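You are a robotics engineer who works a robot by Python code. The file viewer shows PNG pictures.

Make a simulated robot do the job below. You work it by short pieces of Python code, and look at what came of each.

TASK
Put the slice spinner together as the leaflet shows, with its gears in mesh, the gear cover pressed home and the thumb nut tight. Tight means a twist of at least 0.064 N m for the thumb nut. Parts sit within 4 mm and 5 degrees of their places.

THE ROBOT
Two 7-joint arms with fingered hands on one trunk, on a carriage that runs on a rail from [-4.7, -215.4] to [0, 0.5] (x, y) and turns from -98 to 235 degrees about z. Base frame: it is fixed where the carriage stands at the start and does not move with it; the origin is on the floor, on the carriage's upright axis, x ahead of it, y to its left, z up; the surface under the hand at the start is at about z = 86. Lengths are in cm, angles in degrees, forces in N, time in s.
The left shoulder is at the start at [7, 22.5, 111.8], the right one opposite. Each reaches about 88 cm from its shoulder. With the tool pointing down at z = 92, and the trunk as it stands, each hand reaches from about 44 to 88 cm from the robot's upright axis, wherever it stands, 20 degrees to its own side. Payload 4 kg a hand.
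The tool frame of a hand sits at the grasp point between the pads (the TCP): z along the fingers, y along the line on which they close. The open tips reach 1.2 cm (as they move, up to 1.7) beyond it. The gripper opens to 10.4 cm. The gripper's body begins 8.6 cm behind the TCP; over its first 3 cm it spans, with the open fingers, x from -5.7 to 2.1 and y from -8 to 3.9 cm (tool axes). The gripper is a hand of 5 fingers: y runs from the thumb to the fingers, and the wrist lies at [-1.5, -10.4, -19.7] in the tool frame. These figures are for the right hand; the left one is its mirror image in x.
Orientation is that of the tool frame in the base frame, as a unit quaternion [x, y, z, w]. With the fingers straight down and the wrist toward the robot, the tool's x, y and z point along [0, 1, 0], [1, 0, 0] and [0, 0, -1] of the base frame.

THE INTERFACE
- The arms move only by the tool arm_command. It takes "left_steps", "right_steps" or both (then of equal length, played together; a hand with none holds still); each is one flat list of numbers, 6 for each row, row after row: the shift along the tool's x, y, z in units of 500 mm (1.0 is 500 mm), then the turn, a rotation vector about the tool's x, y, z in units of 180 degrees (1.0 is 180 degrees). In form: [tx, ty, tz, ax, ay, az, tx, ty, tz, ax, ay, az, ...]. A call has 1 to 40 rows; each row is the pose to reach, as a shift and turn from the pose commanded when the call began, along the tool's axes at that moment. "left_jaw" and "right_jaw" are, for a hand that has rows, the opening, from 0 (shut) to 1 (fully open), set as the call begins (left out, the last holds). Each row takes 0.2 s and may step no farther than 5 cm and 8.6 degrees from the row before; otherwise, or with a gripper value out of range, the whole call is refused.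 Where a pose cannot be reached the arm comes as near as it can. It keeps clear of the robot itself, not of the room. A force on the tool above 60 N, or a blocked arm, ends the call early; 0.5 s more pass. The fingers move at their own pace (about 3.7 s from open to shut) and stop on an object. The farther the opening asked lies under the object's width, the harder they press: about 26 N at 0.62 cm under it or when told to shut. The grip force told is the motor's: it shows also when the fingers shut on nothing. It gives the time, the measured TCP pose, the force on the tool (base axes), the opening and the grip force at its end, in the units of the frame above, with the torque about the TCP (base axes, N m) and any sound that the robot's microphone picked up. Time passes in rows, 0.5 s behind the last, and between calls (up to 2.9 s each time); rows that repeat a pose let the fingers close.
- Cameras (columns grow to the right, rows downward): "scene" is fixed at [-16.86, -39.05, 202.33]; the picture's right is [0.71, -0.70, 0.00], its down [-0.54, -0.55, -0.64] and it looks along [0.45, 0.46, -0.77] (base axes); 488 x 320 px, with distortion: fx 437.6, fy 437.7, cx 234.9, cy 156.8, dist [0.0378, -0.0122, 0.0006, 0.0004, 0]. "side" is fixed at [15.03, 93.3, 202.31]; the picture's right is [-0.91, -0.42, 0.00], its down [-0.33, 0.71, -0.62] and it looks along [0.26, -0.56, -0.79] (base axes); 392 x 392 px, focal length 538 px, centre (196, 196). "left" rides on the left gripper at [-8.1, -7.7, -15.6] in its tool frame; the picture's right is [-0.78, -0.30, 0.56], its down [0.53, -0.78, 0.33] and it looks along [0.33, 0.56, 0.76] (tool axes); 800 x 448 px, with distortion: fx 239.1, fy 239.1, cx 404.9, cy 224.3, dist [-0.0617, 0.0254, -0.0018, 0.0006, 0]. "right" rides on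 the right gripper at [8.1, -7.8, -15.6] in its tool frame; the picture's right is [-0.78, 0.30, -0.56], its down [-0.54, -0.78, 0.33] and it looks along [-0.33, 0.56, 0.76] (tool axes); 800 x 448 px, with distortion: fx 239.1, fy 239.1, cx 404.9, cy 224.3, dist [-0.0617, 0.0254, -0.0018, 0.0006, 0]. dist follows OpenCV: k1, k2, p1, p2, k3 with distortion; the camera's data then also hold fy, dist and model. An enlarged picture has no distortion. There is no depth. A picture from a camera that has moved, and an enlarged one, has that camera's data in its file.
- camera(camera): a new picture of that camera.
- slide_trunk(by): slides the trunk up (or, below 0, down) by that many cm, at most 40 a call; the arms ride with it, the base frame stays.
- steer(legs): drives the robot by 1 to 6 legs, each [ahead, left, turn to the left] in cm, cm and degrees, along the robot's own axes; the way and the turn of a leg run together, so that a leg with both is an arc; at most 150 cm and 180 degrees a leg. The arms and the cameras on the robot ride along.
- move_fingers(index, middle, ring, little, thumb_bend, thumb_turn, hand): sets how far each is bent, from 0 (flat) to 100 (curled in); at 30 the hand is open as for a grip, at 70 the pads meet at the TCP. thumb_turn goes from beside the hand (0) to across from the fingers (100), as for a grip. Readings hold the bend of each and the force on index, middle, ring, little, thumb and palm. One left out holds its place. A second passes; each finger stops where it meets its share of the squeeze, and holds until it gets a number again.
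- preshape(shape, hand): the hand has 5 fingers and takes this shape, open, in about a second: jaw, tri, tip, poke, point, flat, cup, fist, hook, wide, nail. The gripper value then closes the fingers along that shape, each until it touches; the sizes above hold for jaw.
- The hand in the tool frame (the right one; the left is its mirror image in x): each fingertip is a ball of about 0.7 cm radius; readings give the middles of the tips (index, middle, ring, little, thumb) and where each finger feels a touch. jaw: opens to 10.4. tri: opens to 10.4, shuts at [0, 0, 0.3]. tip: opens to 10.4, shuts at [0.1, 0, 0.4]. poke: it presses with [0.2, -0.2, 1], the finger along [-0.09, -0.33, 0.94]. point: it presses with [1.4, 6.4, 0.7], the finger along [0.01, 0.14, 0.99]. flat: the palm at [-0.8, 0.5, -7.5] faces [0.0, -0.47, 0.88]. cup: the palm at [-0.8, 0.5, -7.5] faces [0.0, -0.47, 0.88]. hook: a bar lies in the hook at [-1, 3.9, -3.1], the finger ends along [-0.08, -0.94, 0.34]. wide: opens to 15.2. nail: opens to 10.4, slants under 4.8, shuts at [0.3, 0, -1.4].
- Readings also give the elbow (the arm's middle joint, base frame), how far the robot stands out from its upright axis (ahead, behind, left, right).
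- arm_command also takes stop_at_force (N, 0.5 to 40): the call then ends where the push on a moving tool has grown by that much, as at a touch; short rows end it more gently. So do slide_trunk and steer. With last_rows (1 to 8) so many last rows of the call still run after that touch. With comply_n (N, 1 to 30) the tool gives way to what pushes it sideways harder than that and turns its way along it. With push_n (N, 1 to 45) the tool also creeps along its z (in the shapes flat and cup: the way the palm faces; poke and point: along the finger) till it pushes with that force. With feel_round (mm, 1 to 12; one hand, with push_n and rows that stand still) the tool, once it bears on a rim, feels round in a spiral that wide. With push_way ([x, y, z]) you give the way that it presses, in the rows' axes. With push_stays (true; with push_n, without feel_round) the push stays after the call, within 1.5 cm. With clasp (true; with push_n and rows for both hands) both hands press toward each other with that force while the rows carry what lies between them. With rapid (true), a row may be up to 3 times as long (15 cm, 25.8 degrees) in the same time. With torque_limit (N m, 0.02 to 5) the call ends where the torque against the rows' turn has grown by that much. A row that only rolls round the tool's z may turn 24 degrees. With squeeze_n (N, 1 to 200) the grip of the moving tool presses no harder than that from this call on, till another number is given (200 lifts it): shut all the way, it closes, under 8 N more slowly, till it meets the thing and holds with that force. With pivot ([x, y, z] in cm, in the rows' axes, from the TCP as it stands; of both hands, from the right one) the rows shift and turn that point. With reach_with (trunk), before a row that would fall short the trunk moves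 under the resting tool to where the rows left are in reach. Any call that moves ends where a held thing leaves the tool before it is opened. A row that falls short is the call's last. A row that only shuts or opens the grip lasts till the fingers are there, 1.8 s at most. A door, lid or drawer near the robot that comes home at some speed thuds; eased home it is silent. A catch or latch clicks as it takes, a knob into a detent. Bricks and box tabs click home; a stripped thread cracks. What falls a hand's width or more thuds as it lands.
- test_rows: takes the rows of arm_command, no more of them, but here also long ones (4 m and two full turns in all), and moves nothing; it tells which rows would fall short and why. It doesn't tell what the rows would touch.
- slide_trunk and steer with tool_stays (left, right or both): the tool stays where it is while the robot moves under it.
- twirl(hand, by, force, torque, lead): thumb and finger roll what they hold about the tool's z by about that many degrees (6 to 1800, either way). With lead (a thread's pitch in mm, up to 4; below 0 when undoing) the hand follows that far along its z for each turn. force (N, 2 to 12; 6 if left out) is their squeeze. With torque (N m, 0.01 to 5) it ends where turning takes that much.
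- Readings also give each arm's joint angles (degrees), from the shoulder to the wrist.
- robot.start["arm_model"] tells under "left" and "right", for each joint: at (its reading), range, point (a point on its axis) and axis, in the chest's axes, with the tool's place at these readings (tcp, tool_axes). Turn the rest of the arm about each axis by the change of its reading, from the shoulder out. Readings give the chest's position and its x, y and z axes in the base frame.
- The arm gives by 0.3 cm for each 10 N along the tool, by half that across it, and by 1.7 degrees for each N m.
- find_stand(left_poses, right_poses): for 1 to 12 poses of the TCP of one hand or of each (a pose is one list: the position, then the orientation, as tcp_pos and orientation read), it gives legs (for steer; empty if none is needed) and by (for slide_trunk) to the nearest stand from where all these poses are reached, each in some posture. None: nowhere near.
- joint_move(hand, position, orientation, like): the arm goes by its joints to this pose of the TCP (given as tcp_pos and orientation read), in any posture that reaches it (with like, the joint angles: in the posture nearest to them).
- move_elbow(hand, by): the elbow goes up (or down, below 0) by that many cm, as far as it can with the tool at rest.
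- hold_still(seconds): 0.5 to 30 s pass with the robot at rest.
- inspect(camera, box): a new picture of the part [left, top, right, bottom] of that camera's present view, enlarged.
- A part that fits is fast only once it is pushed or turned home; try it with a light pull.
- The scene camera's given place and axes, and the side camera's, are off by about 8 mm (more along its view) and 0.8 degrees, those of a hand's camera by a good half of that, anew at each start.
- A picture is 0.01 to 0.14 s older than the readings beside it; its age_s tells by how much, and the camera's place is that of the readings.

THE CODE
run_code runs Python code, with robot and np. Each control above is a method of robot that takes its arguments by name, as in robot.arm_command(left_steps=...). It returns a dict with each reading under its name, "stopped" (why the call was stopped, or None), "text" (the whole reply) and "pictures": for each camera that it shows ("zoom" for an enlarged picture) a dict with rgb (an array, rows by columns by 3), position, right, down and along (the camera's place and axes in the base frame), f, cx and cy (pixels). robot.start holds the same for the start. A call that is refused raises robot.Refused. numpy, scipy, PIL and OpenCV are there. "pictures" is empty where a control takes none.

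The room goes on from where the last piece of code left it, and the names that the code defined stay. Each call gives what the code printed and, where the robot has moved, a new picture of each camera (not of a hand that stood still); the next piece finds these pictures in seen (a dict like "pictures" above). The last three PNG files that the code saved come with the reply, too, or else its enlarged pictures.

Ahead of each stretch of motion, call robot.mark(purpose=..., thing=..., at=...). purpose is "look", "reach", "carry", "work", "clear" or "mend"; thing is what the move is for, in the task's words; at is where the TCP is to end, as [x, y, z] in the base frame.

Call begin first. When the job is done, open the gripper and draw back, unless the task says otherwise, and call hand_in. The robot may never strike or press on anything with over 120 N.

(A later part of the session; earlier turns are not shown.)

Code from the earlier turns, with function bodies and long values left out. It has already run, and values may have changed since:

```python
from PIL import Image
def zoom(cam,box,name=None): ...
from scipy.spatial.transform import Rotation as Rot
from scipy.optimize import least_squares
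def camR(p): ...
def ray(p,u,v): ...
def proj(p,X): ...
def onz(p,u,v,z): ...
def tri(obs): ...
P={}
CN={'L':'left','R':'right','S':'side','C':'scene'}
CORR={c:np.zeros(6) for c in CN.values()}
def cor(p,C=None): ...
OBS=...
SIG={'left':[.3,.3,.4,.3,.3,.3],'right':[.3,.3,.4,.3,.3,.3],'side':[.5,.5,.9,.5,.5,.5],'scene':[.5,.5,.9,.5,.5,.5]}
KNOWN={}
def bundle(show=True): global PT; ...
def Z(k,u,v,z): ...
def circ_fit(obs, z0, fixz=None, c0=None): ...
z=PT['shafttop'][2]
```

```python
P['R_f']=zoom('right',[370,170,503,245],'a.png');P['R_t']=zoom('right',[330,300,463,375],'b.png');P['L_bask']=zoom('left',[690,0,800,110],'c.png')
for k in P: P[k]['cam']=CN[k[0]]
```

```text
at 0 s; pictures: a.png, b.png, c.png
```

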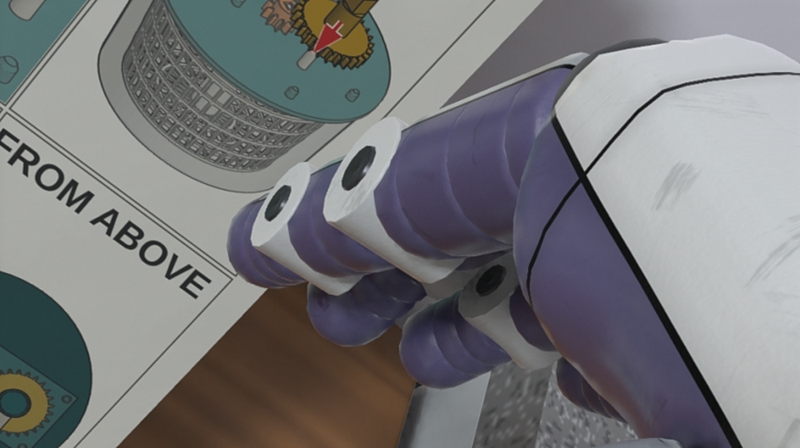

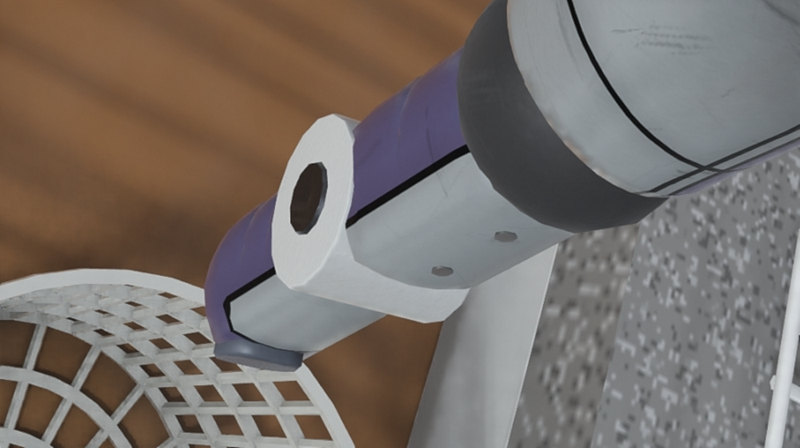

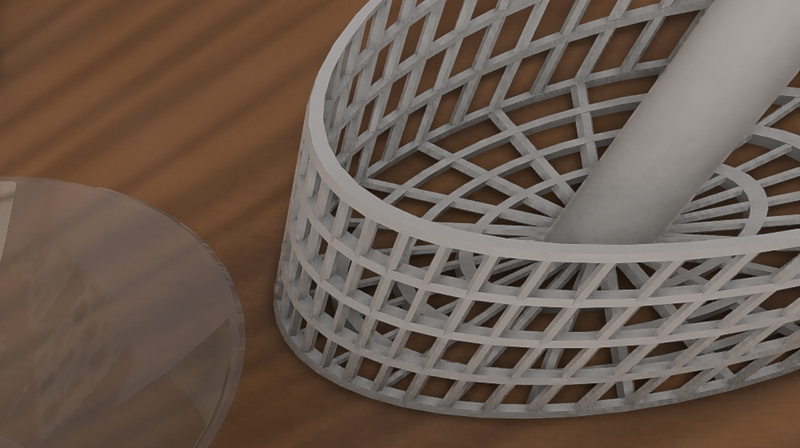

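```python
X,e=tri([(cor(P['R_bask']),434,353),(cor(P['S_bask']),157.5,108),(cor(P['C_bask']),243,101)]);print('coltop',X,e)
print(circ_fit([('R_bask',398,370),('R_bask',448,305),('R_bask',470,335),('R_bask',420,401)],X[2],X[2]))
X,e=tri([(cor(P['R_bask']),441,358),(cor(P['S_bask']),159,100),(cor(P['C_bask']),245,95)]);print('roundtop',X,e)
print('basket bottom',circ_fit([('L_bask',275,310),('L_bask',330,375),('L_bask',430,407),('L_bask',550,418),('L_bask',700,404),('S_bask',150,254),('S_bask',100,239),('S_bask',200,242),('C_bask',235,239),('C_bask',180,224),('C_bask',280,229)],85.7))
LAST={'r':robot.start}
def RY(psi,tilt=0,roll=0):
    # tool z down, tool y toward heading psi; tilt>0 lowers the fingers' side; roll about tool y
    R0=np.array([[0,1,0],[1,0,0],[0,0,-1]],float).T
    return Rot.from_euler('z',psi,degrees=True)*Rot.from_matrix(R0)*Rot.from_euler('x',tilt,degrees=True)*Rot.from_euler('y',roll,degrees=True)
def pose(h,r=None):
    r=r or LAST['r']; return np.array(r[h+'_tcp_pos'],float),Rot.from_quat(r[h+'_orientation'])
def dense(p0,R0,wps,blend=4.):
    ps=[np.array(p0,float)]+[np.array(w[0],float) for w in wps]; Rs=[R0]+[w[1] for w in wps]
    def at(i,t): return ps[i]+(ps[i+1]-ps[i])*t, Rs[i]*Rot.from_rotvec((Rs[i].inv()*Rs[i+1]).as_rotvec()*t)
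    n=len(wps); L=[max(np.linalg.norm(ps[i+1]-ps[i]),1e-6) for i in range(n)]
    bl=[(w[2] if len(w)>2 else blend) for w in wps]
    out=[]
    for i in range(n):
        a=min(.5,bl[i-1]/L[i]) if i>0 else 0; b=1-min(.5,bl[i]/L[i]) if i<n-1 else 1
        for t in np.linspace(a,b,30): out.append(at(i,t))
        if i<n-1:
            c=min(.5,bl[i]/L[i+1])
            for t in np.linspace(0,1,20)[1:-1]:
                A=at(i,b+(1-b)*t);B=at(i+1,c*t)
                out.append((A[0]+(B[0]-A[0])*t,A[1]*Rot.from_rotvec((A[1].inv()*B[1]).as_rotvec()*t)))
    return out
def plan(h,wps,v=3.5,w=7.,n=None,start=None,ease=2.5):
    p0,R0=start or pose(h); D=dense(p0,R0,wps)
    s=np.concatenate([[0],np.cumsum([max(np.linalg.norm(b[0]-a[0])/v,np.degrees((a[1].inv()*b[1]).magnitude())/w,1e-9) for a,b in zip(D,D[1:])])])
    def prof(n):
        k=np.arange(n)+.5; return np.minimum(1,np.minimum(k+.3,n-k+.1)/ease)
    if n is None:
        n=1
        while prof(n).sum()<s[-1]: n+=1
    u=np.cumsum(prof(n)); u=u/u[-1]*s[-1]; out=[]
    for x in u:
        i=min(np.searchsorted(s,x,'right')-1,len(D)-2); t=min(1,(x-s[i])/(s[i+1]-s[i])); a,b=D[i],D[i+1]
        out.append((a[0]+(b[0]-a[0])*t,a[1]*Rot.from_rotvec((a[1].inv()*b[1]).as_rotvec()*t)))
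    return out
def rows(h,path,start=None):
    p0,R0=start or pose(h); o=[]
    for p,R in path: o+=list(R0.inv().apply(p-p0)/50)+list((R0.inv()*R).as_rotvec()/np.pi)
    return [float(x) for x in o]
def ypr(R):
    M=R.as_matrix(); psi=np.degrees(np.arctan2(M[1,1],M[0,1])); e=(RY(psi).inv()*R).as_euler('XYZ',degrees=True); return np.round([psi,e[0],e[1]],2)
def rep(r,hs=('left','right')):
    LAST['r']={**LAST['r'],**r}
    print('t',r.get('time_s'),'stopped:',r.get('stopped'),'chest',r.get('chest position'))
    for k in r:
        if k not in robot.start: print('  ',k,r[k])
    for l in r['text'].split('\n'):
        if l.split(':')[0] not in r: print('  |',l)
    for h in hs:
        print(' ',h,r[h+'_tcp_pos'],ypr(Rot.from_quat(r[h+'_orientation'])),'F',r[h+'_ft_force'],'M',r[h+'_moment'],'gap',r[h+'_finger_gap'],'grip',r[h+'_grip_force'],r[h+'_shape'])
        print('    ff',r[h+'_finger forces'],'tips',r[h+'_fingertips'],'q',r[h+'_joint angles'],'elbow',r[h+'_elbow'])
    return r
def go(h,wps,jaw=None,v=3.5,w=7.,hold=0,n=None,ease=2.5,**kw):
    path=plan(h,wps,v,w,n,ease=ease); path+= [path[-1]]*hold
    a={h+'_steps':rows(h,path)}
    if jaw is not None: a[h+'_jaw']=float(jaw)
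    return rep(robot.arm_command(**a,**kw),(h,))
def test(h,wps):
    r=robot.test_rows(**{h+'_steps':rows(h,[(np.array(w[0],float),w[1]) for w in wps])}); return r['text']
print(RY(0,9).as_matrix())
print(test('right',[([50.75,-8.5,102],RY(15)),([50.75,-8.5,94],RY(15)),([50.75,-8.5,107],RY(15)),([55.4,14.3,107],RY(40)),([55.4,14.3,95],RY(40))]))
print(test('left',[([65,37,97],RY(-22,9)),([65,37,87.5],RY(-22,9)),([65,37,103],RY(-22,9)),([62,12,103],RY(-22,9)),([62,12,97],RY(-22,9))]))
```

```text
coltop [50.791 -8.53  94.877] [0.033 0.056 0.034]
(array([50.8  , -8.521,  1.205, 94.877]), np.float64(0.014756974106839404))
roundtop [50.801 -8.522 95.695] [0.108 0.096 0.027]
basket bottom (array([50.717, -8.458,  7.276, 86.034]), np.float64(0.24253300562456115))
[[ 0.     0.988 -0.156]
 [ 1.     0.     0.   ]
 [ 0.    -0.156 -0.988]]
every row is in reach
right fingertips at the last pose, as now bent (base frame): [[59.5, 18.5, 94.7], [60.7, 17.3, 94.6], [61.8, 16.0, 95.0], [62.6, 14.7, 96.9], [50.9, 10.5, 94.8]]
every row is in reach
left fingertips at the last pose, as now bent (base frame): [[67.1, 9.3, 95.9], [67.9, 10.8, 95.8], [68.6, 12.3, 96.2], [69.2, 13.7, 98.1], [56.7, 14.2, 97.8]]
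at 0 s; pictures: scene, side
```

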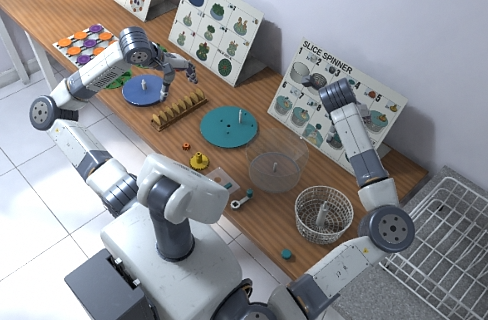

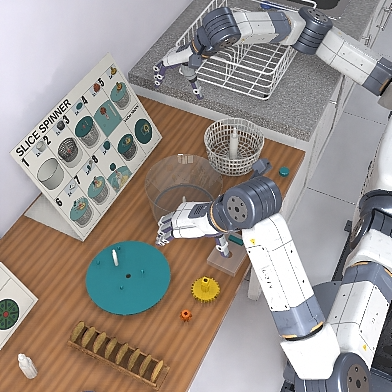

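```python
def scan(h,p,ys):
    out=[]
    p0,R0=pose(h); y0=ypr(R0)[0]
    for y in ys:
        up=np.array(p,float)+[0,0,8]
        t=test(h,[((p0+up)/2,RY((y+y0)/2)),(up,RY(y)),(p,RY(y))])
        out.append((y,'ok' if t.startswith('every') else 'X'))
    return ' '.join(f'{a}:{b}' for a,b in out)
ys=list(range(-140,141,20))
for n,p in [('small',[41.3,42.8,87.5]),('big',[40,34.6,90]),('cover',[38.3,21,88]),('crank',[38,13.5,87.5]),('top',[55.4,14.3,99])]:
    for h in('left','right'): print(n,h,scan(h,p,ys))
print('nut',scan('right',[35,-8.5,87.5],ys))
```

```text
small left -140:ok -120:ok -100:ok -80:ok -60:ok -40:ok -20:ok 0:ok 20:ok 40:ok 60:ok 80:ok 100:ok 120:ok 140:ok
small right -140:X -120:X -100:X -80:X -60:X -40:X -20:X 0:X 20:X 40:X 60:X 80:X 100:X 120:X 140:X
big left -140:ok -120:ok -100:ok -80:ok -60:ok -40:ok -20:ok 0:ok 20:ok 40:ok 60:ok 80:ok 100:ok 120:ok 140:X
big right -140:X -120:X -100:X -80:X -60:X -40:X -20:X 0:X 20:X 40:X 60:X 80:X 100:X 120:X 140:X
cover left -140:ok -120:ok -100:ok -80:ok -60:ok -40:ok -20:X 0:X 20:X 40:X 60:ok 80:X 100:X 120:X 140:X
cover right -140:X -120:X -100:X -80:X -60:X -40:X -20:X 0:ok 20:ok 40:ok 60:ok 80:ok 100:X 120:X 140:X
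crank left -140:ok -120:ok -100:ok -80:ok -60:ok -40:ok -20:X 0:X 20:X 40:X 60:X 80:X 100:X 120:X 140:X
crank right -140:X -120:X -100:X -80:X -60:ok -40:ok -20:ok 0:ok 20:ok 40:ok 60:ok 80:ok 100:X 120:X 140:X
top left -140:X -120:X -100:ok -80:ok -60:ok -40:ok -20:ok 0:ok 20:ok 40:X 60:X 80:X 100:X 120:X 140:X
top right -140:X -120:X -100:X -80:X -60:X -40:ok -20:ok 0:ok 20:ok 40:ok 60:ok 80:X 100:X 120:X 140:X
nut -140:ok -120:ok -100:ok -80:ok -60:ok -40:ok -20:ok 0:X 20:X 40:X 60:ok 80:X 100:X 120:X 140:X
at 0 s; pictures: scene, side
```

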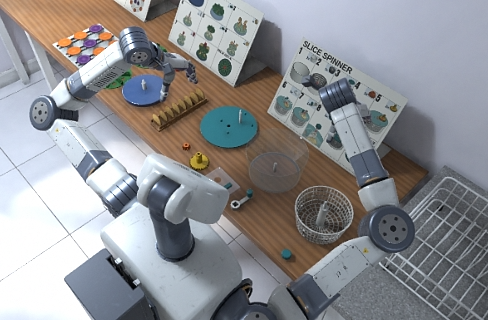

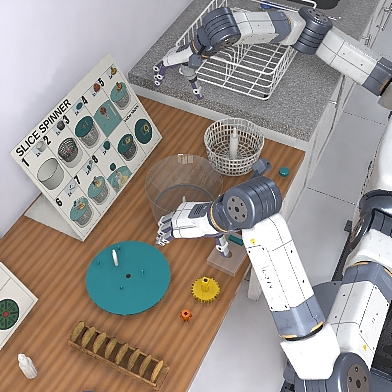

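```python
print(test('left',[([47,27,110],RY(30)),([55.4,14.3,107],RY(60)),([55.4,14.3,99],RY(60))]))
print(test('left',[([38.3,21,96],RY(0)),([38.3,21,88],RY(0))]))
print(test('right',[([35,-8.5,96],RY(20)),([35,-8.5,87.5],RY(20))]))
print(test('right',[([55.4,14.3,107],RY(90)),([55.4,14.3,99],RY(90))]))
AM=robot.start['arm_model']
def rod(a,t):
    K=np.array([[0,-a[2],a[1]],[a[2],0,-a[0]],[-a[1],a[0],0]]); return np.eye(3)+np.sin(t)*K+(1-np.cos(t))*K@K
def fk(h,q,chest):
    m=AM[h]; R=np.eye(3); t=np.array(chest,float); pts=[];axs=[]
    for i in range(7):
        a=np.array(m['axis'][i]);a/=np.linalg.norm(a);p=np.array(m['point'][i]); pts.append(R@p+t);axs.append(R@a)
        Ri=rod(a,np.radians(q[i]-m['at'][i])); t=t+R@(p-Ri@p); R=R@Ri
    return R@np.array(m['tcp'])+t,R@np.array(m['tool_axes']).T,np.array(pts),np.array(axs)
def ik(h,p,R,q0,chest,it=60,opt=True):
    lo,hi=np.array(AM[h]['range']).T; q=np.array(q0,float); Rm=R.as_matrix()
    for k in range(it):
        x,M,pts,axs=fk(h,q,chest); e=np.r_[(np.array(p)-x)/30,Rot.from_matrix(Rm@M.T).as_rotvec()]
        J=np.vstack([np.cross(axs,x-pts).T/30,axs.T]); Ji=J.T@np.linalg.inv(J@J.T+1e-3*np.eye(6))
        g=np.exp(-np.clip(q-lo,-20,None)/15)-np.exp(-np.clip(hi-q,-20,None)/15)
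        d=Ji@e+((np.eye(7)-Ji@J)@g*.3 if opt and k<it-5 else 0); q+=np.degrees(d*min(1,.25/max(np.abs(d).max(),1e-9)))
    return q,np.linalg.norm(e),np.minimum(q-lo,hi-q).min(),pts
def margins(h,p,ys,dz):
    o={}
    for sgn in(1,-1):
        q=np.array(AM[h]['at'])
        for y in sorted([y for y in ys if y*sgn>=0],key=abs):
            q,e,m,pts=ik(h,p,RY(y),q,[0,0,111.8+dz],40); o[y]=f'{m:4.0f}' if e<.01 else '   -'
    return ' '.join(o[y] for y in ys)
print(' '*17,' '.join(f'{y:4d}' for y in ys))
for n,p in [('small',[41.3,42.8,87.5]),('big',[40,34.6,90]),('cover',[38.3,21,88]),('crank',[38,13.5,87.5]),('top',[55.4,14.3,99]),('nut',[35,-8.5,87.5]),('lid',[65,37,87.5])]:
    for h in('left','right'):
        for dz in(0,12,22): print(f'{n:6s}{h:6s}{dz:4d} ',margins(h,p,ys,dz))
```

```text
left hand would fall short: row 2, 3 (row 2: joint 1, 2, 6 at its end (1 is at the shoulder); short by 3.8 cm and 7.0 degrees; another posture of the arm reaches the last pose; with reach_with the robot looks for a place from which the rows are in reach)
left fingertips at the last pose, as now bent (base frame): [[58.9, 19.0, 98.8], [57.5, 19.9, 98.7], [56.1, 20.9, 99.1], [54.6, 21.4, 101.0], [52.5, 9.2, 98.9]]
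left hand would fall short: row 1, 2 (row 1: joint 4 at its end (1 is at the shoulder); short by 8.8 cm and 0.0 degrees; the last pose is in reach with the trunk moved by 10.0 cm; with reach_with the robot looks for a place from which the rows are in reach)
left fingertips at the last pose, as now bent (base frame): [[44.2, 20.3, 87.8], [44.3, 22.0, 87.7], [44.4, 23.7, 88.1], [44.1, 25.3, 90.0], [32.5, 20.9, 87.9]]
right hand would fall short: row 1, 2 (row 1: joint 4 at its end (1 is at the shoulder); short by 3.6 cm and 2.0 degrees; the last pose is in reach with the trunk moved by 10.0 cm; with reach_with the robot looks for a place from which the rows are in reach)
right fingertips at the last pose, as now bent (base frame): [[40.3, -5.9, 87.2], [41.0, -7.5, 87.1], [41.5, -9.1, 87.5], [41.9, -10.6, 89.4], [29.5, -10.5, 87.3]]
right hand would fall short: row 1, 2 (row 1: joint 7 at its end (1 is at the shoulder); short by 6.3 cm and 32.0 degrees; another posture of the arm reaches the last pose; with reach_with the robot looks for a place from which the rows are in reach)
right fingertips at the last pose, as now bent (base frame): [[54.9, 20.1, 98.7], [56.6, 20.2, 98.6], [58.3, 20.2, 99.0], [59.8, 20.0, 100.9], [55.5, 8.4, 98.8]]
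                  -140 -120 -100  -80  -60  -40  -20    0   20   40   60   80  100  120  140
small left     0    11   15   23   38   38   30   23   16   12   10   12   17   19    8    1
small left    12    20   24   32   42   45   37   30   24   20   18   17   11   10    7   -7
small left    22    26   30   36   45   55   48   41   35   32   30   31   20   17   14    9
small right    0     -    -    -    -    -    -    -    -  -33  -23  -19  -20    -    -    -
small right   12     -    -    -    -    -    -    -    -    -  -29  -24    -    -    -    -
small right   22     -    -    -    -    -    -    -    -    -    -    -    -    -    -    -
big   left     0    15   19   28   31   24   16   10    4    1    1    5   11    8   -2   -7
big   left    12    23   28   36   36   29   22   16   11    8    8   10    9    6   -8  -20
big   left    22    29   34   43   46   40   33   27   22   20   20   20   16   11    6    2
big   right    0     -    -    -    -    -    -  -27  -18  -10   -4   -0    1  -29  -59    -
big   right   12     -    -    -    -    -    -  -30  -18  -11   -5   -1   -1  -36  -70    -
big   right   22     -    -    -    -    -    -    -  -22  -13   -7   -3   -5  -51    -    -
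cover left     0     8   12   17   16    9    2   -3   -6   -5   -1   -1   -4  -12  -17  -20
cover left    12    34   35   29   23   16   10    6    4    5   -1    5   -0  -13  -28  -16
cover left    22    39   46   41   35   29   23   19   18   18   21   18   11    5   -1   -5
cover right    0   -14  -17  -17  -15  -12   -7   -2    4   11   17   22   20  -18  -46  -68
cover right   12   -23  -23  -19  -15  -11   -7   -1    4   10   17   22   21  -22  -55  -79
cover right   22     -    -    -  -23  -13   -7   -1    4    9   10   16   18  -31  -66  -91
crank left     0     3    6   10   13    6    0   -3   -4   -4  -10  -13  -16  -19  -27  -33
crank left    12    -7   -5   -2   -1   -2   -4   -8  -12  -15  -17  -19  -20  -23  -28  -41
crank left    22    43   45   39   33   27   23   20   20   22   21   15    8    2   -4   -8
crank right    0     3   -1   -2   -2   -0    3    8   14   21   26   27   22  -18  -45  -66
crank right   12     1   -2   -3   -2   -0    3    8   14   20   16   22   27  -21  -55  -77
crank right   22    -3   -5   -5   -2    1    4    9   13    9    5   11   25    1   -4   -7
top   left     0    -7   -1    3    8   11   10    9    5   -0   -6  -11  -15  -19  -22  -25
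top   left    12   -11   -8   -5   -1    4    6    4    1   -4   -9  -13  -17  -20  -23  -27
top   left    22   -17  -14  -10   -7   -5   -4   -5   -7  -10  -14  -18  -22  -26  -29  -31
top   right    0     -    -    -  -12   -2    5   13   20   26   30    8  -22  -48  -72 -101
top   right   12     -    -    -  -11   -2    5   12   19   25   29   12  -24  -53  -79 -106
top   right   22     -    -    -    -   -4    4   11   18   23   28   15  -30  -62  -88    -
nut   left     0   -23  -19  -17  -17  -19  -24  -32  -39  -45  -49  -52  -56  -60  -63  -60
nut   left    12   -31  -26  -33  -23  -26  -32  -40  -47  -52  -56  -60  -63  -68  -70  -67
nut   left    22   -36  -33  -33  -30  -31  -33  -39  -47  -54  -59  -66  -74  -75  -75  -71
nut   right    0    24   23   23   20   13    6    0   -4   -6   -4    1   -6  -37  -55  -69
nut   right   12    25   23   22   21   20   15    9    5   -1    6   10   12   -9  -13  -14
nut   right   22    26   23   21   19   17   17   10   -3  -15   -3   11   16   -4  -12  -15
lid   left     0     -    -  -26  -14   -7   -1    7    9    8    5    2   -3   -8  -13  -20
lid   left    12     -    -    -  -26  -16  -10   -6   -5   -6   -8  -11  -14  -19  -26    -
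lid   left    22     -    -    -    -  -36  -27  -22  -21  -20  -21  -24  -29  -36    -    -
lid   right    0     -    -    -    -    -    -    -    -    -    -    -    -    -    -    -
lid   right   12     -    -    -    -    -    -    -    -    -    -    -    -    -    -    -
lid   right   22     -    -    -    -    -    -    -    -    -    -    -    -    -    -    -
at 0 s; pictures: scene, side
```

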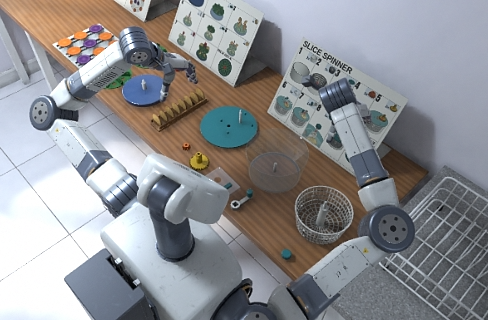

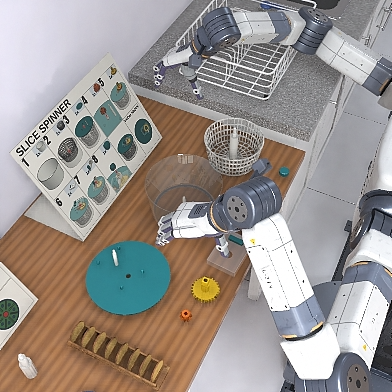

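```python
robot.mark(purpose='reach',thing='basket',at=[50.8,-8.5,94.1])
rep(robot.preshape(shape='tri',hand='right'),('right',))
r=go('right',[([52,-7.8,108],RY(10)),([50.8,-8.5,101],RY(10))],jaw=0.48,hold=1)
def shot(key,X,half=None,name=None):
    cam=CN[key[0]]; p=robot.camera(camera=cam)['pictures'][cam]; p['cam']=cam
    u,v=proj(cor(p),X)[0]; H,W=p['rgb'].shape[:2]; hw=half or W/12; hh=hw*H/W
    u=np.clip(u,hw,W-hw); v=np.clip(v,hh,H-hh)
    z=zoom(cam,[int(round(x)) for x in(u-hw,v-hh,u+hw,v+hh)],name); z['cam']=cam; P[key]=z; return z
shot('R1_col',[50.8,-8.5,96],110,'a.png'); shot('R1_pin',PT['bowlpin'],None,'b.png')
print(proj(cor(P['R1_col']),PT['shafttop']),proj(cor(P['R1_pin']),PT['bowlpin']))
```

```text
t 0.9 stopped: None chest [0.08, -0.04, 111.8]
  right [63.71, -0.9, 112.87] [ 0.   -0.16  0.  ] F [-0.1, 0.6, -0.3] M [-0.02, 0.0, -0.01] gap 10.25 grip 0.1 tri
    ff [0.0, 0.0, 0.1, 0.0, 0.1, 0.0] tips [[0.83, 5.78, 0.31], [-0.92, 5.87, 0.46], [-2.51, -0.7, -5.03], [-3.64, -0.91, -5.48], [-0.01, -5.91, 0.19]] q [102.9, 13.2, -72.2, 75.6, -115.8, 94.9, -122.5] elbow [39.64, -28.42, 120.19]
t 3.2 stopped: None chest [0.08, -0.04, 111.8]
   right joints allow a turn about the tool's z of [310.0, -40.0]
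  right [50.73, -8.45, 100.95] [ 9.82 -0.07 -0.09] F [0.6, 0.1, 0.0] M [0.01, 0.04, -0.01] gap 4.75 grip 0.1 tri
    ff [0.0, 0.0, 0.1, 0.0, 0.1, 0.0] tips [[0.81, 3.11, 0.46], [-0.89, 3.19, 0.37], [-2.49, -0.61, -5.52], [-3.72, -0.78, -6.22], [0.07, -3.29, 0.35]] q [89.6, 38.1, -72.5, 119.8, -116.6, 92.1, -112.7] elbow [35.1, -42.16, 112.19]
[[427.5   209.518]] [[397.312 219.857]]
at 3 s; pictures: scene, right, side, a.png, b.png
```

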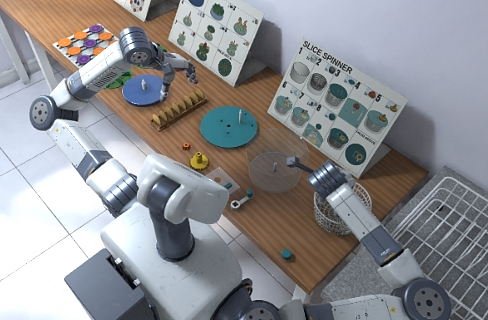

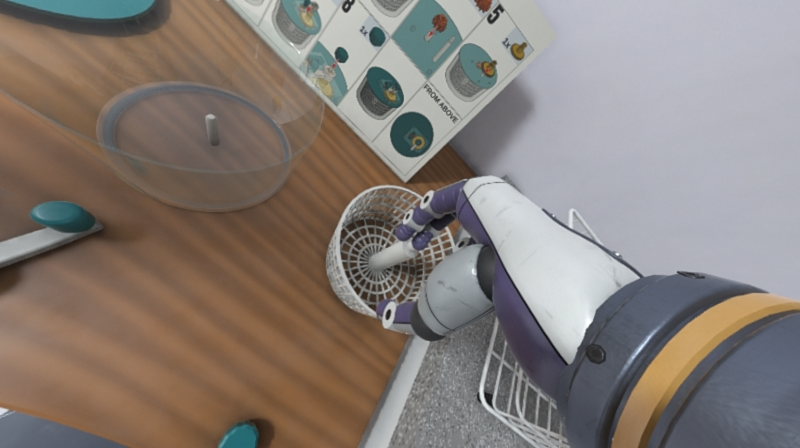

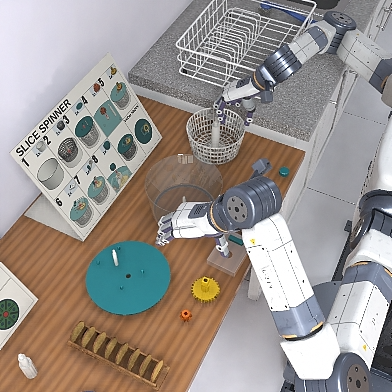

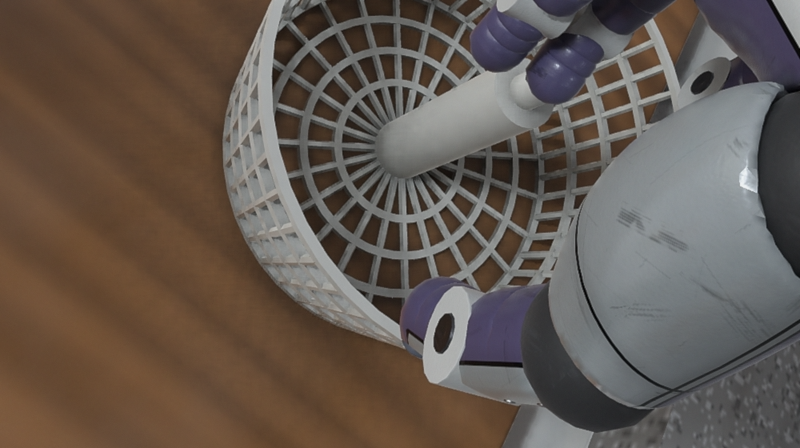

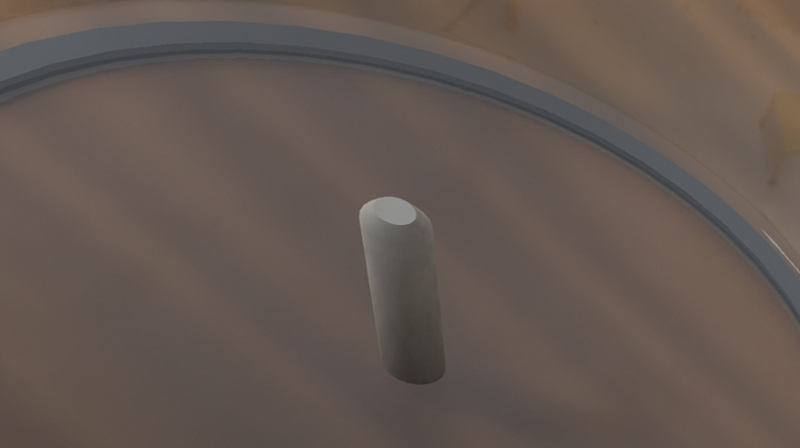

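```python
a=np.hstack([robot.start['pictures']['side']['rgb'],robot.camera(camera='side')['pictures']['side']['rgb']])
Image.fromarray(a).resize((a.shape[1]*2,a.shape[0]*2),Image.LANCZOS).save('a.png')
a=np.hstack([robot.start['pictures']['scene']['rgb'][100:,230:],robot.camera(camera='scene')['pictures']['scene']['rgb'][100:,230:]])
Image.fromarray(a).resize((a.shape[1]*3,a.shape[0]*3),Image.LANCZOS).save('b.png')
a=np.vstack([robot.camera(camera='left')['pictures']['left']['rgb'],robot.camera(camera='right')['pictures']['right']['rgb']])
Image.fromarray(a).save('c.png')
```

```text
at 3 s; pictures: a.png, b.png, c.png
```

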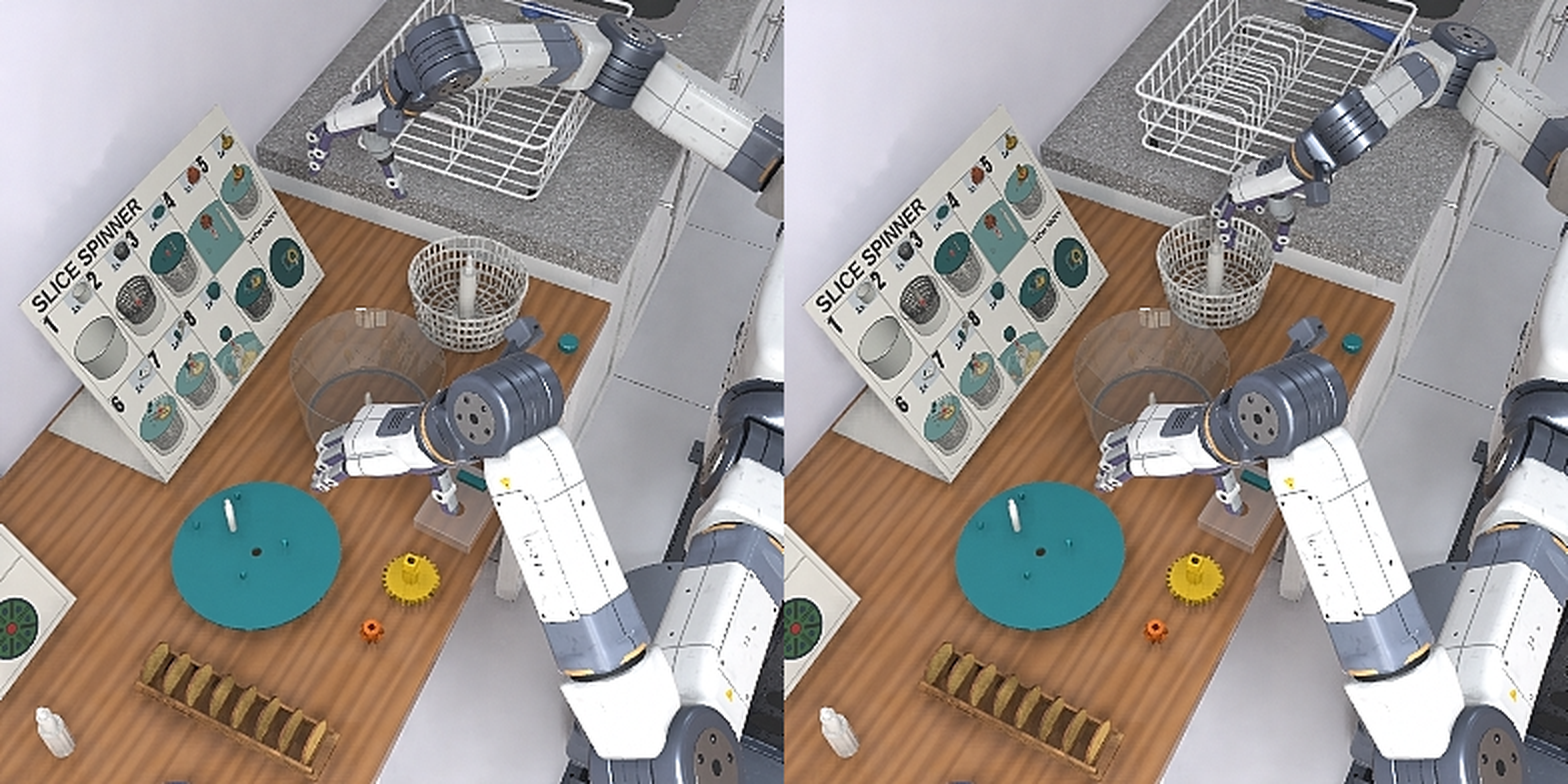

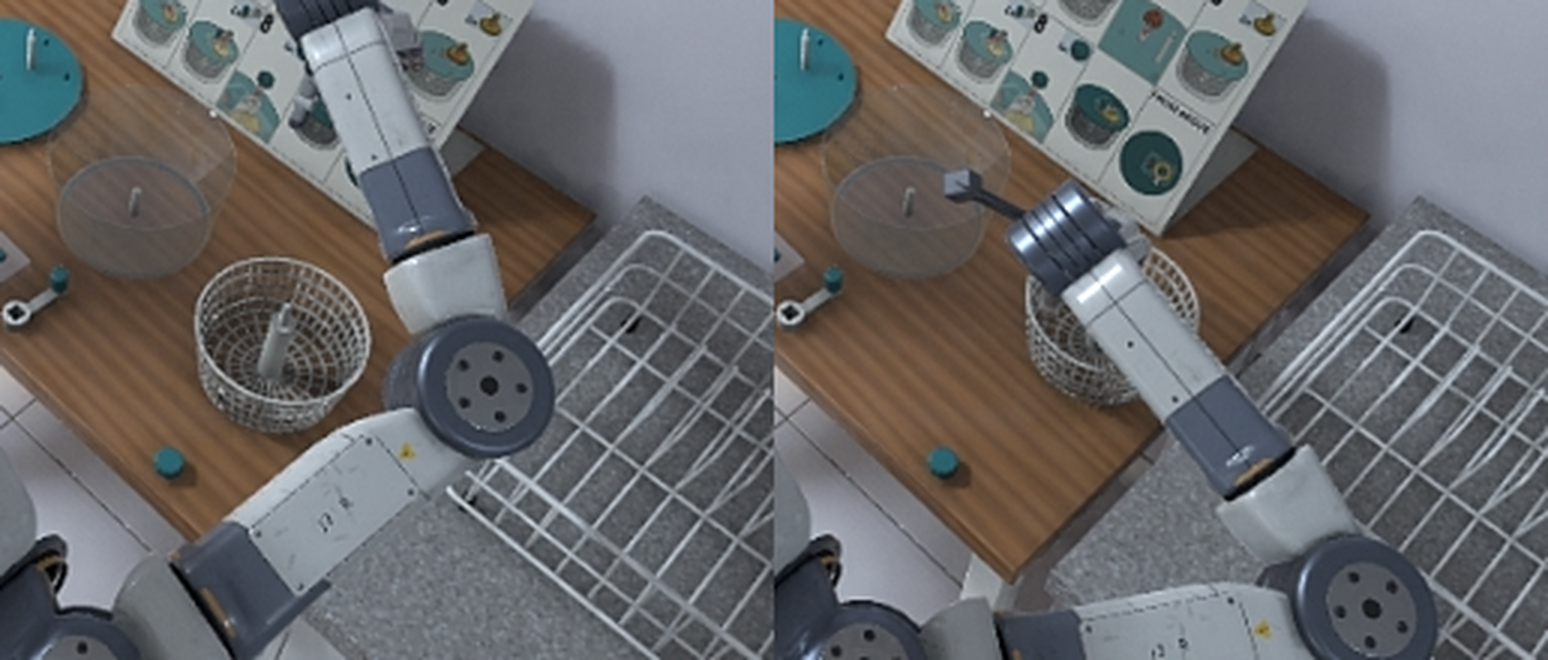

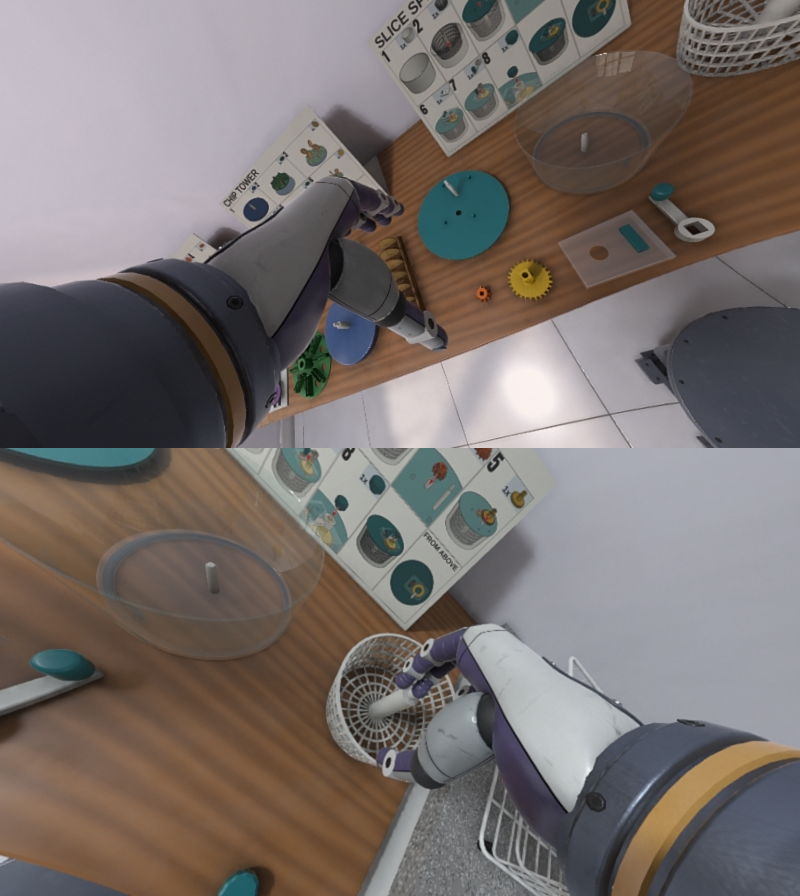

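```python
X=Z('R1_col',525,92,94.88);print(X)
shot('S1_col',X,None,'a.png');shot('R1_col2',X-[0,0,4],None,'b.png');shot('R1_lf',PT['leafBR'],None,'c.png')
print(proj(cor(P['S1_col']),X),proj(cor(P['R1_col2']),X))
```

```text
[ 57.24  -10.239  94.88 ]
[[197.031 197.415]] [[508.451 171.574]]
at 3 s; pictures: a.png, b.png, c.png
```

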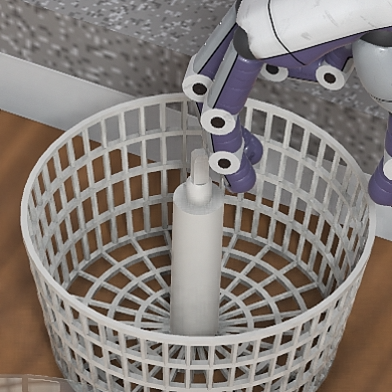

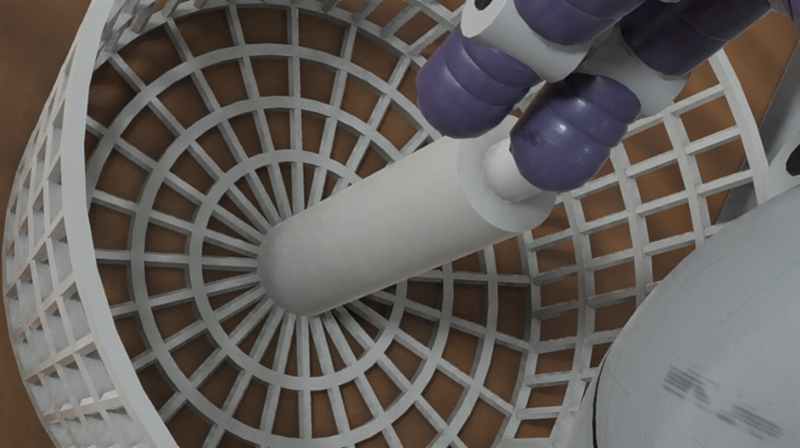

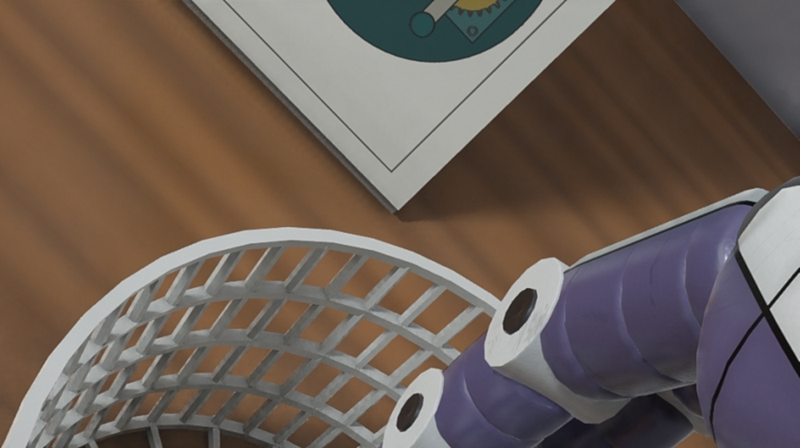

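```python
def tipw(h,i,r=None):
    r=r or LAST['r']; p,R=pose(h,r); return p+R.apply(r[h+'_fingertips'][i])
print(proj(cor(P['R1_col2']),[tipw('right',0),tipw('right',1)]),proj(cor(P['R1_col']),tipw('right',4)),proj(cor(P['S1_col']),[tipw('right',i) for i in(0,1,4)]))
print(proj(cor(P['R_f']),[tipw('right',i,robot.start) for i in(0,1,2)]))
OBS['bowlpin'].append(('R1_pin',395,211)); OBS['leafBR'].append(('R1_lf',397,209))
OBS['col2']=[('R1_col2',506,171),('S1_col',199,197)]
OBS['t1i']=[('R1_col2',463,91),('S1_col',240,178)];KNOWN['t1i']=(tipw('right',0),[.08]*3)
OBS['t1m']=[('R1_col2',556,146)];KNOWN['t1m']=(tipw('right',1),[.08]*3)
bundle(['bowlpin','leafBR','col2','t1i','t1m','lidhole','shafttop'])
```

```text
[[477.703 114.298]
 [571.964 167.67 ]] [[443.923 332.572]] [[245.547 174.211]
 [252.62  147.215]
 [388.596 187.529]]
[[282.137 248.915]
 [365.98  313.043]
 [457.416 358.175]]
left [ 0.024  0.093 -0.536  0.148  0.141  0.061] +- [0.21 0.18 0.19 0.2  0.19 0.15]
right [ 0.201  0.196  0.289  0.051 -0.077  0.28 ] +- [0.08 0.09 0.2  0.17 0.18 0.16]
side [ 0.125 -0.166  1.037  0.536 -0.081 -0.062] +- [0.4  0.42 0.46 0.17 0.17 0.17]
scene [ 0.112  0.185  0.375 -0.61   0.388 -0.193] +- [0.4  0.42 0.43 0.18 0.17 0.17]
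lidhole [58.36 39.1  87.07] +- [0.17 0.17 0.26] [('L_lid', [0.1, -0.2]), ('S_lid', [0.1, 0.2]), ('C_lid', [-0.0, -0.1])]
shafttop [50.58 -8.62 97.64] +- [0.11 0.14 0.2 ] [('R_bask', [0.1, 0.0]), ('S_bask', [-0.6, -0.4]), ('C_bask', [-0.6, 0.4])]
bowlpin [55.25 14.05 90.91] +- [0.13 0.13 0.16] [('L_bowl', [0.2, 0.3]), ('C_gear', [0.6, -0.7]), ('R_bowl', [0.5, -0.2]), ('R1_pin', [-0.6, 0.2])]
leafBR [72.83 -6.97 86.4 ] +- [0.17 0.12 0.19] [('R_leaf', [-2.2, -0.3]), ('S_leaf', [-1.3, -0.9]), ('L_leaf', [0.1, -0.4]), ('R1_lf', [-0.1, 0.5])]
col2 [ 56.95 -10.44  95.1 ] +- [0.12 0.1  0.17] [('R1_col2', [0.3, -0.1]), ('S1_col', [0.1, 0.3])]
t1i [ 53.66  -7.1  100.51] +- [0.07 0.06 0.07] [('R1_col2', [0.5, 0.5]), ('S1_col', [-0.2, 0.3])]
t1m [ 54.02  -8.76 100.57] +- [0.07 0.06 0.07] [('R1_col2', [0.4, 0.1])]
at 3 s; pictures: none, as the robot has not moved
```

```python
robot.mark(purpose='reach',thing='basket',at=[56.95,-10.44,94.2])
r=go('right',[([56.98,-10.44,100.5],RY(10),2.5),([56.98,-10.44,94.2],RY(10))],v=2.5)
shot('R2_col',[56.95,-10.44,95.5],100,'a.png'); shot('R2_pin',PT['bowlpin'],None,'b.png'); shot('S2_col',PT['col2'],None,'c.png')
print(proj(cor(P['R2_col']),[PT['col2'],PT['col2']+[0,0,2.54]]),proj(cor(P['R2_pin']),PT['bowlpin']))
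```

```text
t 5.1 stopped: None chest [0.08, -0.04, 111.8]
   right joints allow a turn about the tool's z of [320.0, -40.0]
  right [56.93, -10.42, 94.24] [ 9.82  0.09 -0.07] F [-0.4, -0.4, 0.2] M [0.04, -0.03, 0.03] gap 4.75 grip 0.0 tri
    ff [0.1, 0.0, 0.0, 0.0, 0.0, 0.1] tips [[0.81, 3.11, 0.46], [-0.89, 3.19, 0.37], [-2.49, -0.61, -5.52], [-3.72, -0.78, -6.22], [0.07, -3.29, 0.35]] q [82.5, 39.6, -76.8, 110.5, -124.4, 81.0, -120.1] elbow [34.48, -42.44, 108.69]
[[385.55  225.4  ]
 [470.127 194.919]] [[378.78  221.794]]
at 5 s; pictures: scene, right, side, a.png, b.png, c.png
```

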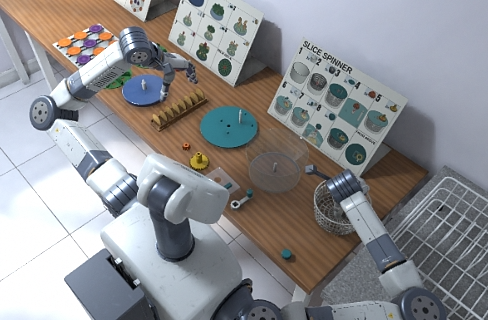

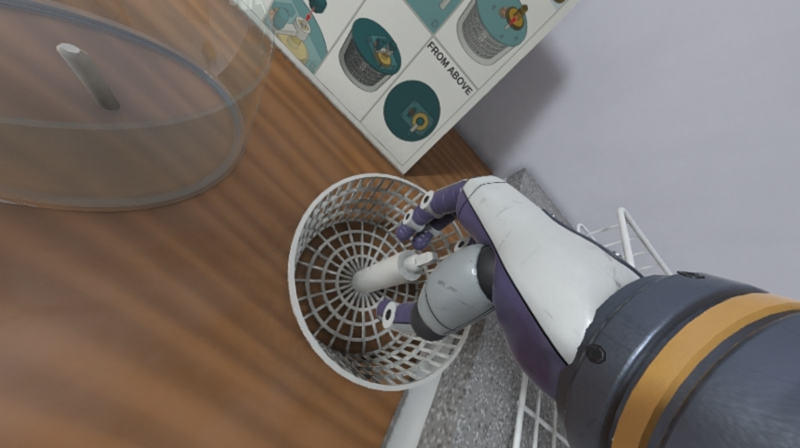

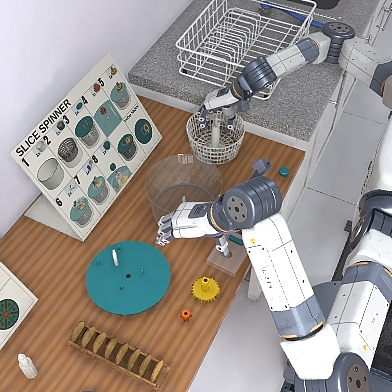

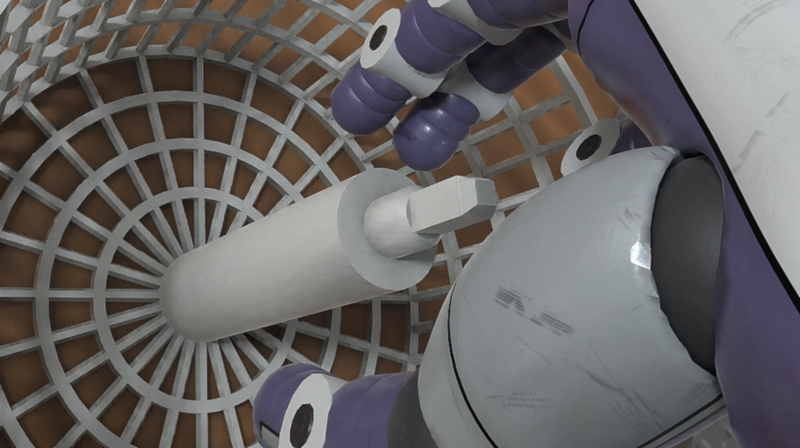

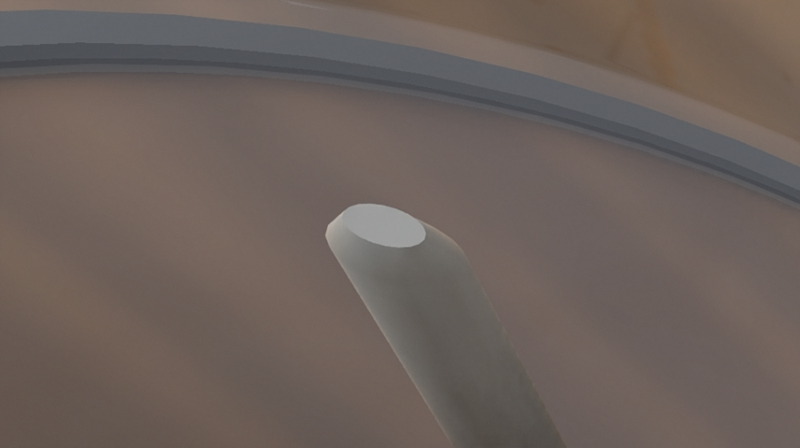

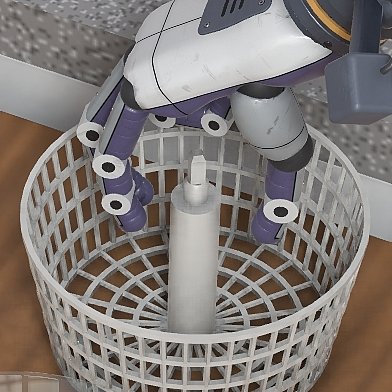

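```python
OBS['bowlpin'].append(('R2_pin',384,226)); OBS['col2'].append(('R2_col',388,229))
OBS['top2']=[('R2_col',484,197),('S2_col',199,157)]
bundle(['bowlpin','col2','top2'])
def grip(h,jaw,n=1,**kw):
    return rep(robot.arm_command(**{h+'_steps':[0.]*6*n,h+'_jaw':float(jaw)},**kw),(h,))
r=grip('right',0,2,squeeze_n=12)
shot('R3_col',[56.95,-10.44,95.5],100,'a.png'); shot('S3_col',PT['col2'],None,'b.png')
```

```text
left [ 0.059  0.102 -0.428  0.206  0.202  0.039] +- [0.2  0.18 0.18 0.19 0.19 0.15]
right [ 0.137  0.169  0.34  -0.031  0.092  0.276] +- [0.08 0.08 0.18 0.13 0.15 0.15]
side [-0.003 -0.012  0.956  0.606 -0.037 -0.05 ] +- [0.4  0.41 0.44 0.16 0.16 0.17]
scene [-0.015  0.108  0.405 -0.668  0.472 -0.192] +- [0.39 0.42 0.42 0.17 0.16 0.17]
bowlpin [55.32 14.   90.79] +- [0.12 0.12 0.14] [('L_bowl', [-0.2, 0.5]), ('C_gear', [0.5, -0.8]), ('R_bowl', [0.8, -0.5]), ('R1_pin', [0.2, 1.5]), ('R2_pin', [-0.5, -0.5])]
col2 [ 56.94 -10.49  95.1 ] +- [0.12 0.1  0.17] [('R1_col2', [1.1, 1.0]), ('S1_col', [0.6, 0.7]), ('R2_col', [-0.3, -1.6])]
top2 [ 56.97 -10.58  97.77] +- [0.13 0.13 0.19] [('R2_col', [-1.9, 0.5]), ('S2_col', [-0.5, -2.0])]
t 7.2 stopped: None chest [0.08, -0.04, 111.8]
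   left_mean force [-0.06, 0.04, 0.06]
   right_mean force [0.07, 0.08, 0.24]
   right_touch [[0.59, 0.78, 0.42], [-0.73, 1.21, 0.42], None, None, [-0.18, -1.15, 0.35]]
   right joints allow a turn about the tool's z of [320.0, -40.0]
  right [56.93, -10.41, 94.29] [ 9.82  0.09 -0.07] F [0.2, 0.0, -0.6] M [0.01, 0.01, -0.03] gap 1.32 grip 10.2 tri
    ff [5.4, 4.9, 0.1, 0.1, 9.1, 0.0] tips [[0.9, 1.2, 0.36], [-0.87, 1.61, 0.39], [-2.42, -0.76, -6.21], [-3.68, -0.77, -6.83], [0.09, -1.61, 0.34]] q [82.5, 39.6, -76.8, 110.5, -124.4, 81.0, -120.1] elbow [34.48, -42.44, 108.69]
at 7 s; pictures: scene, right, side, a.png, b.png
```

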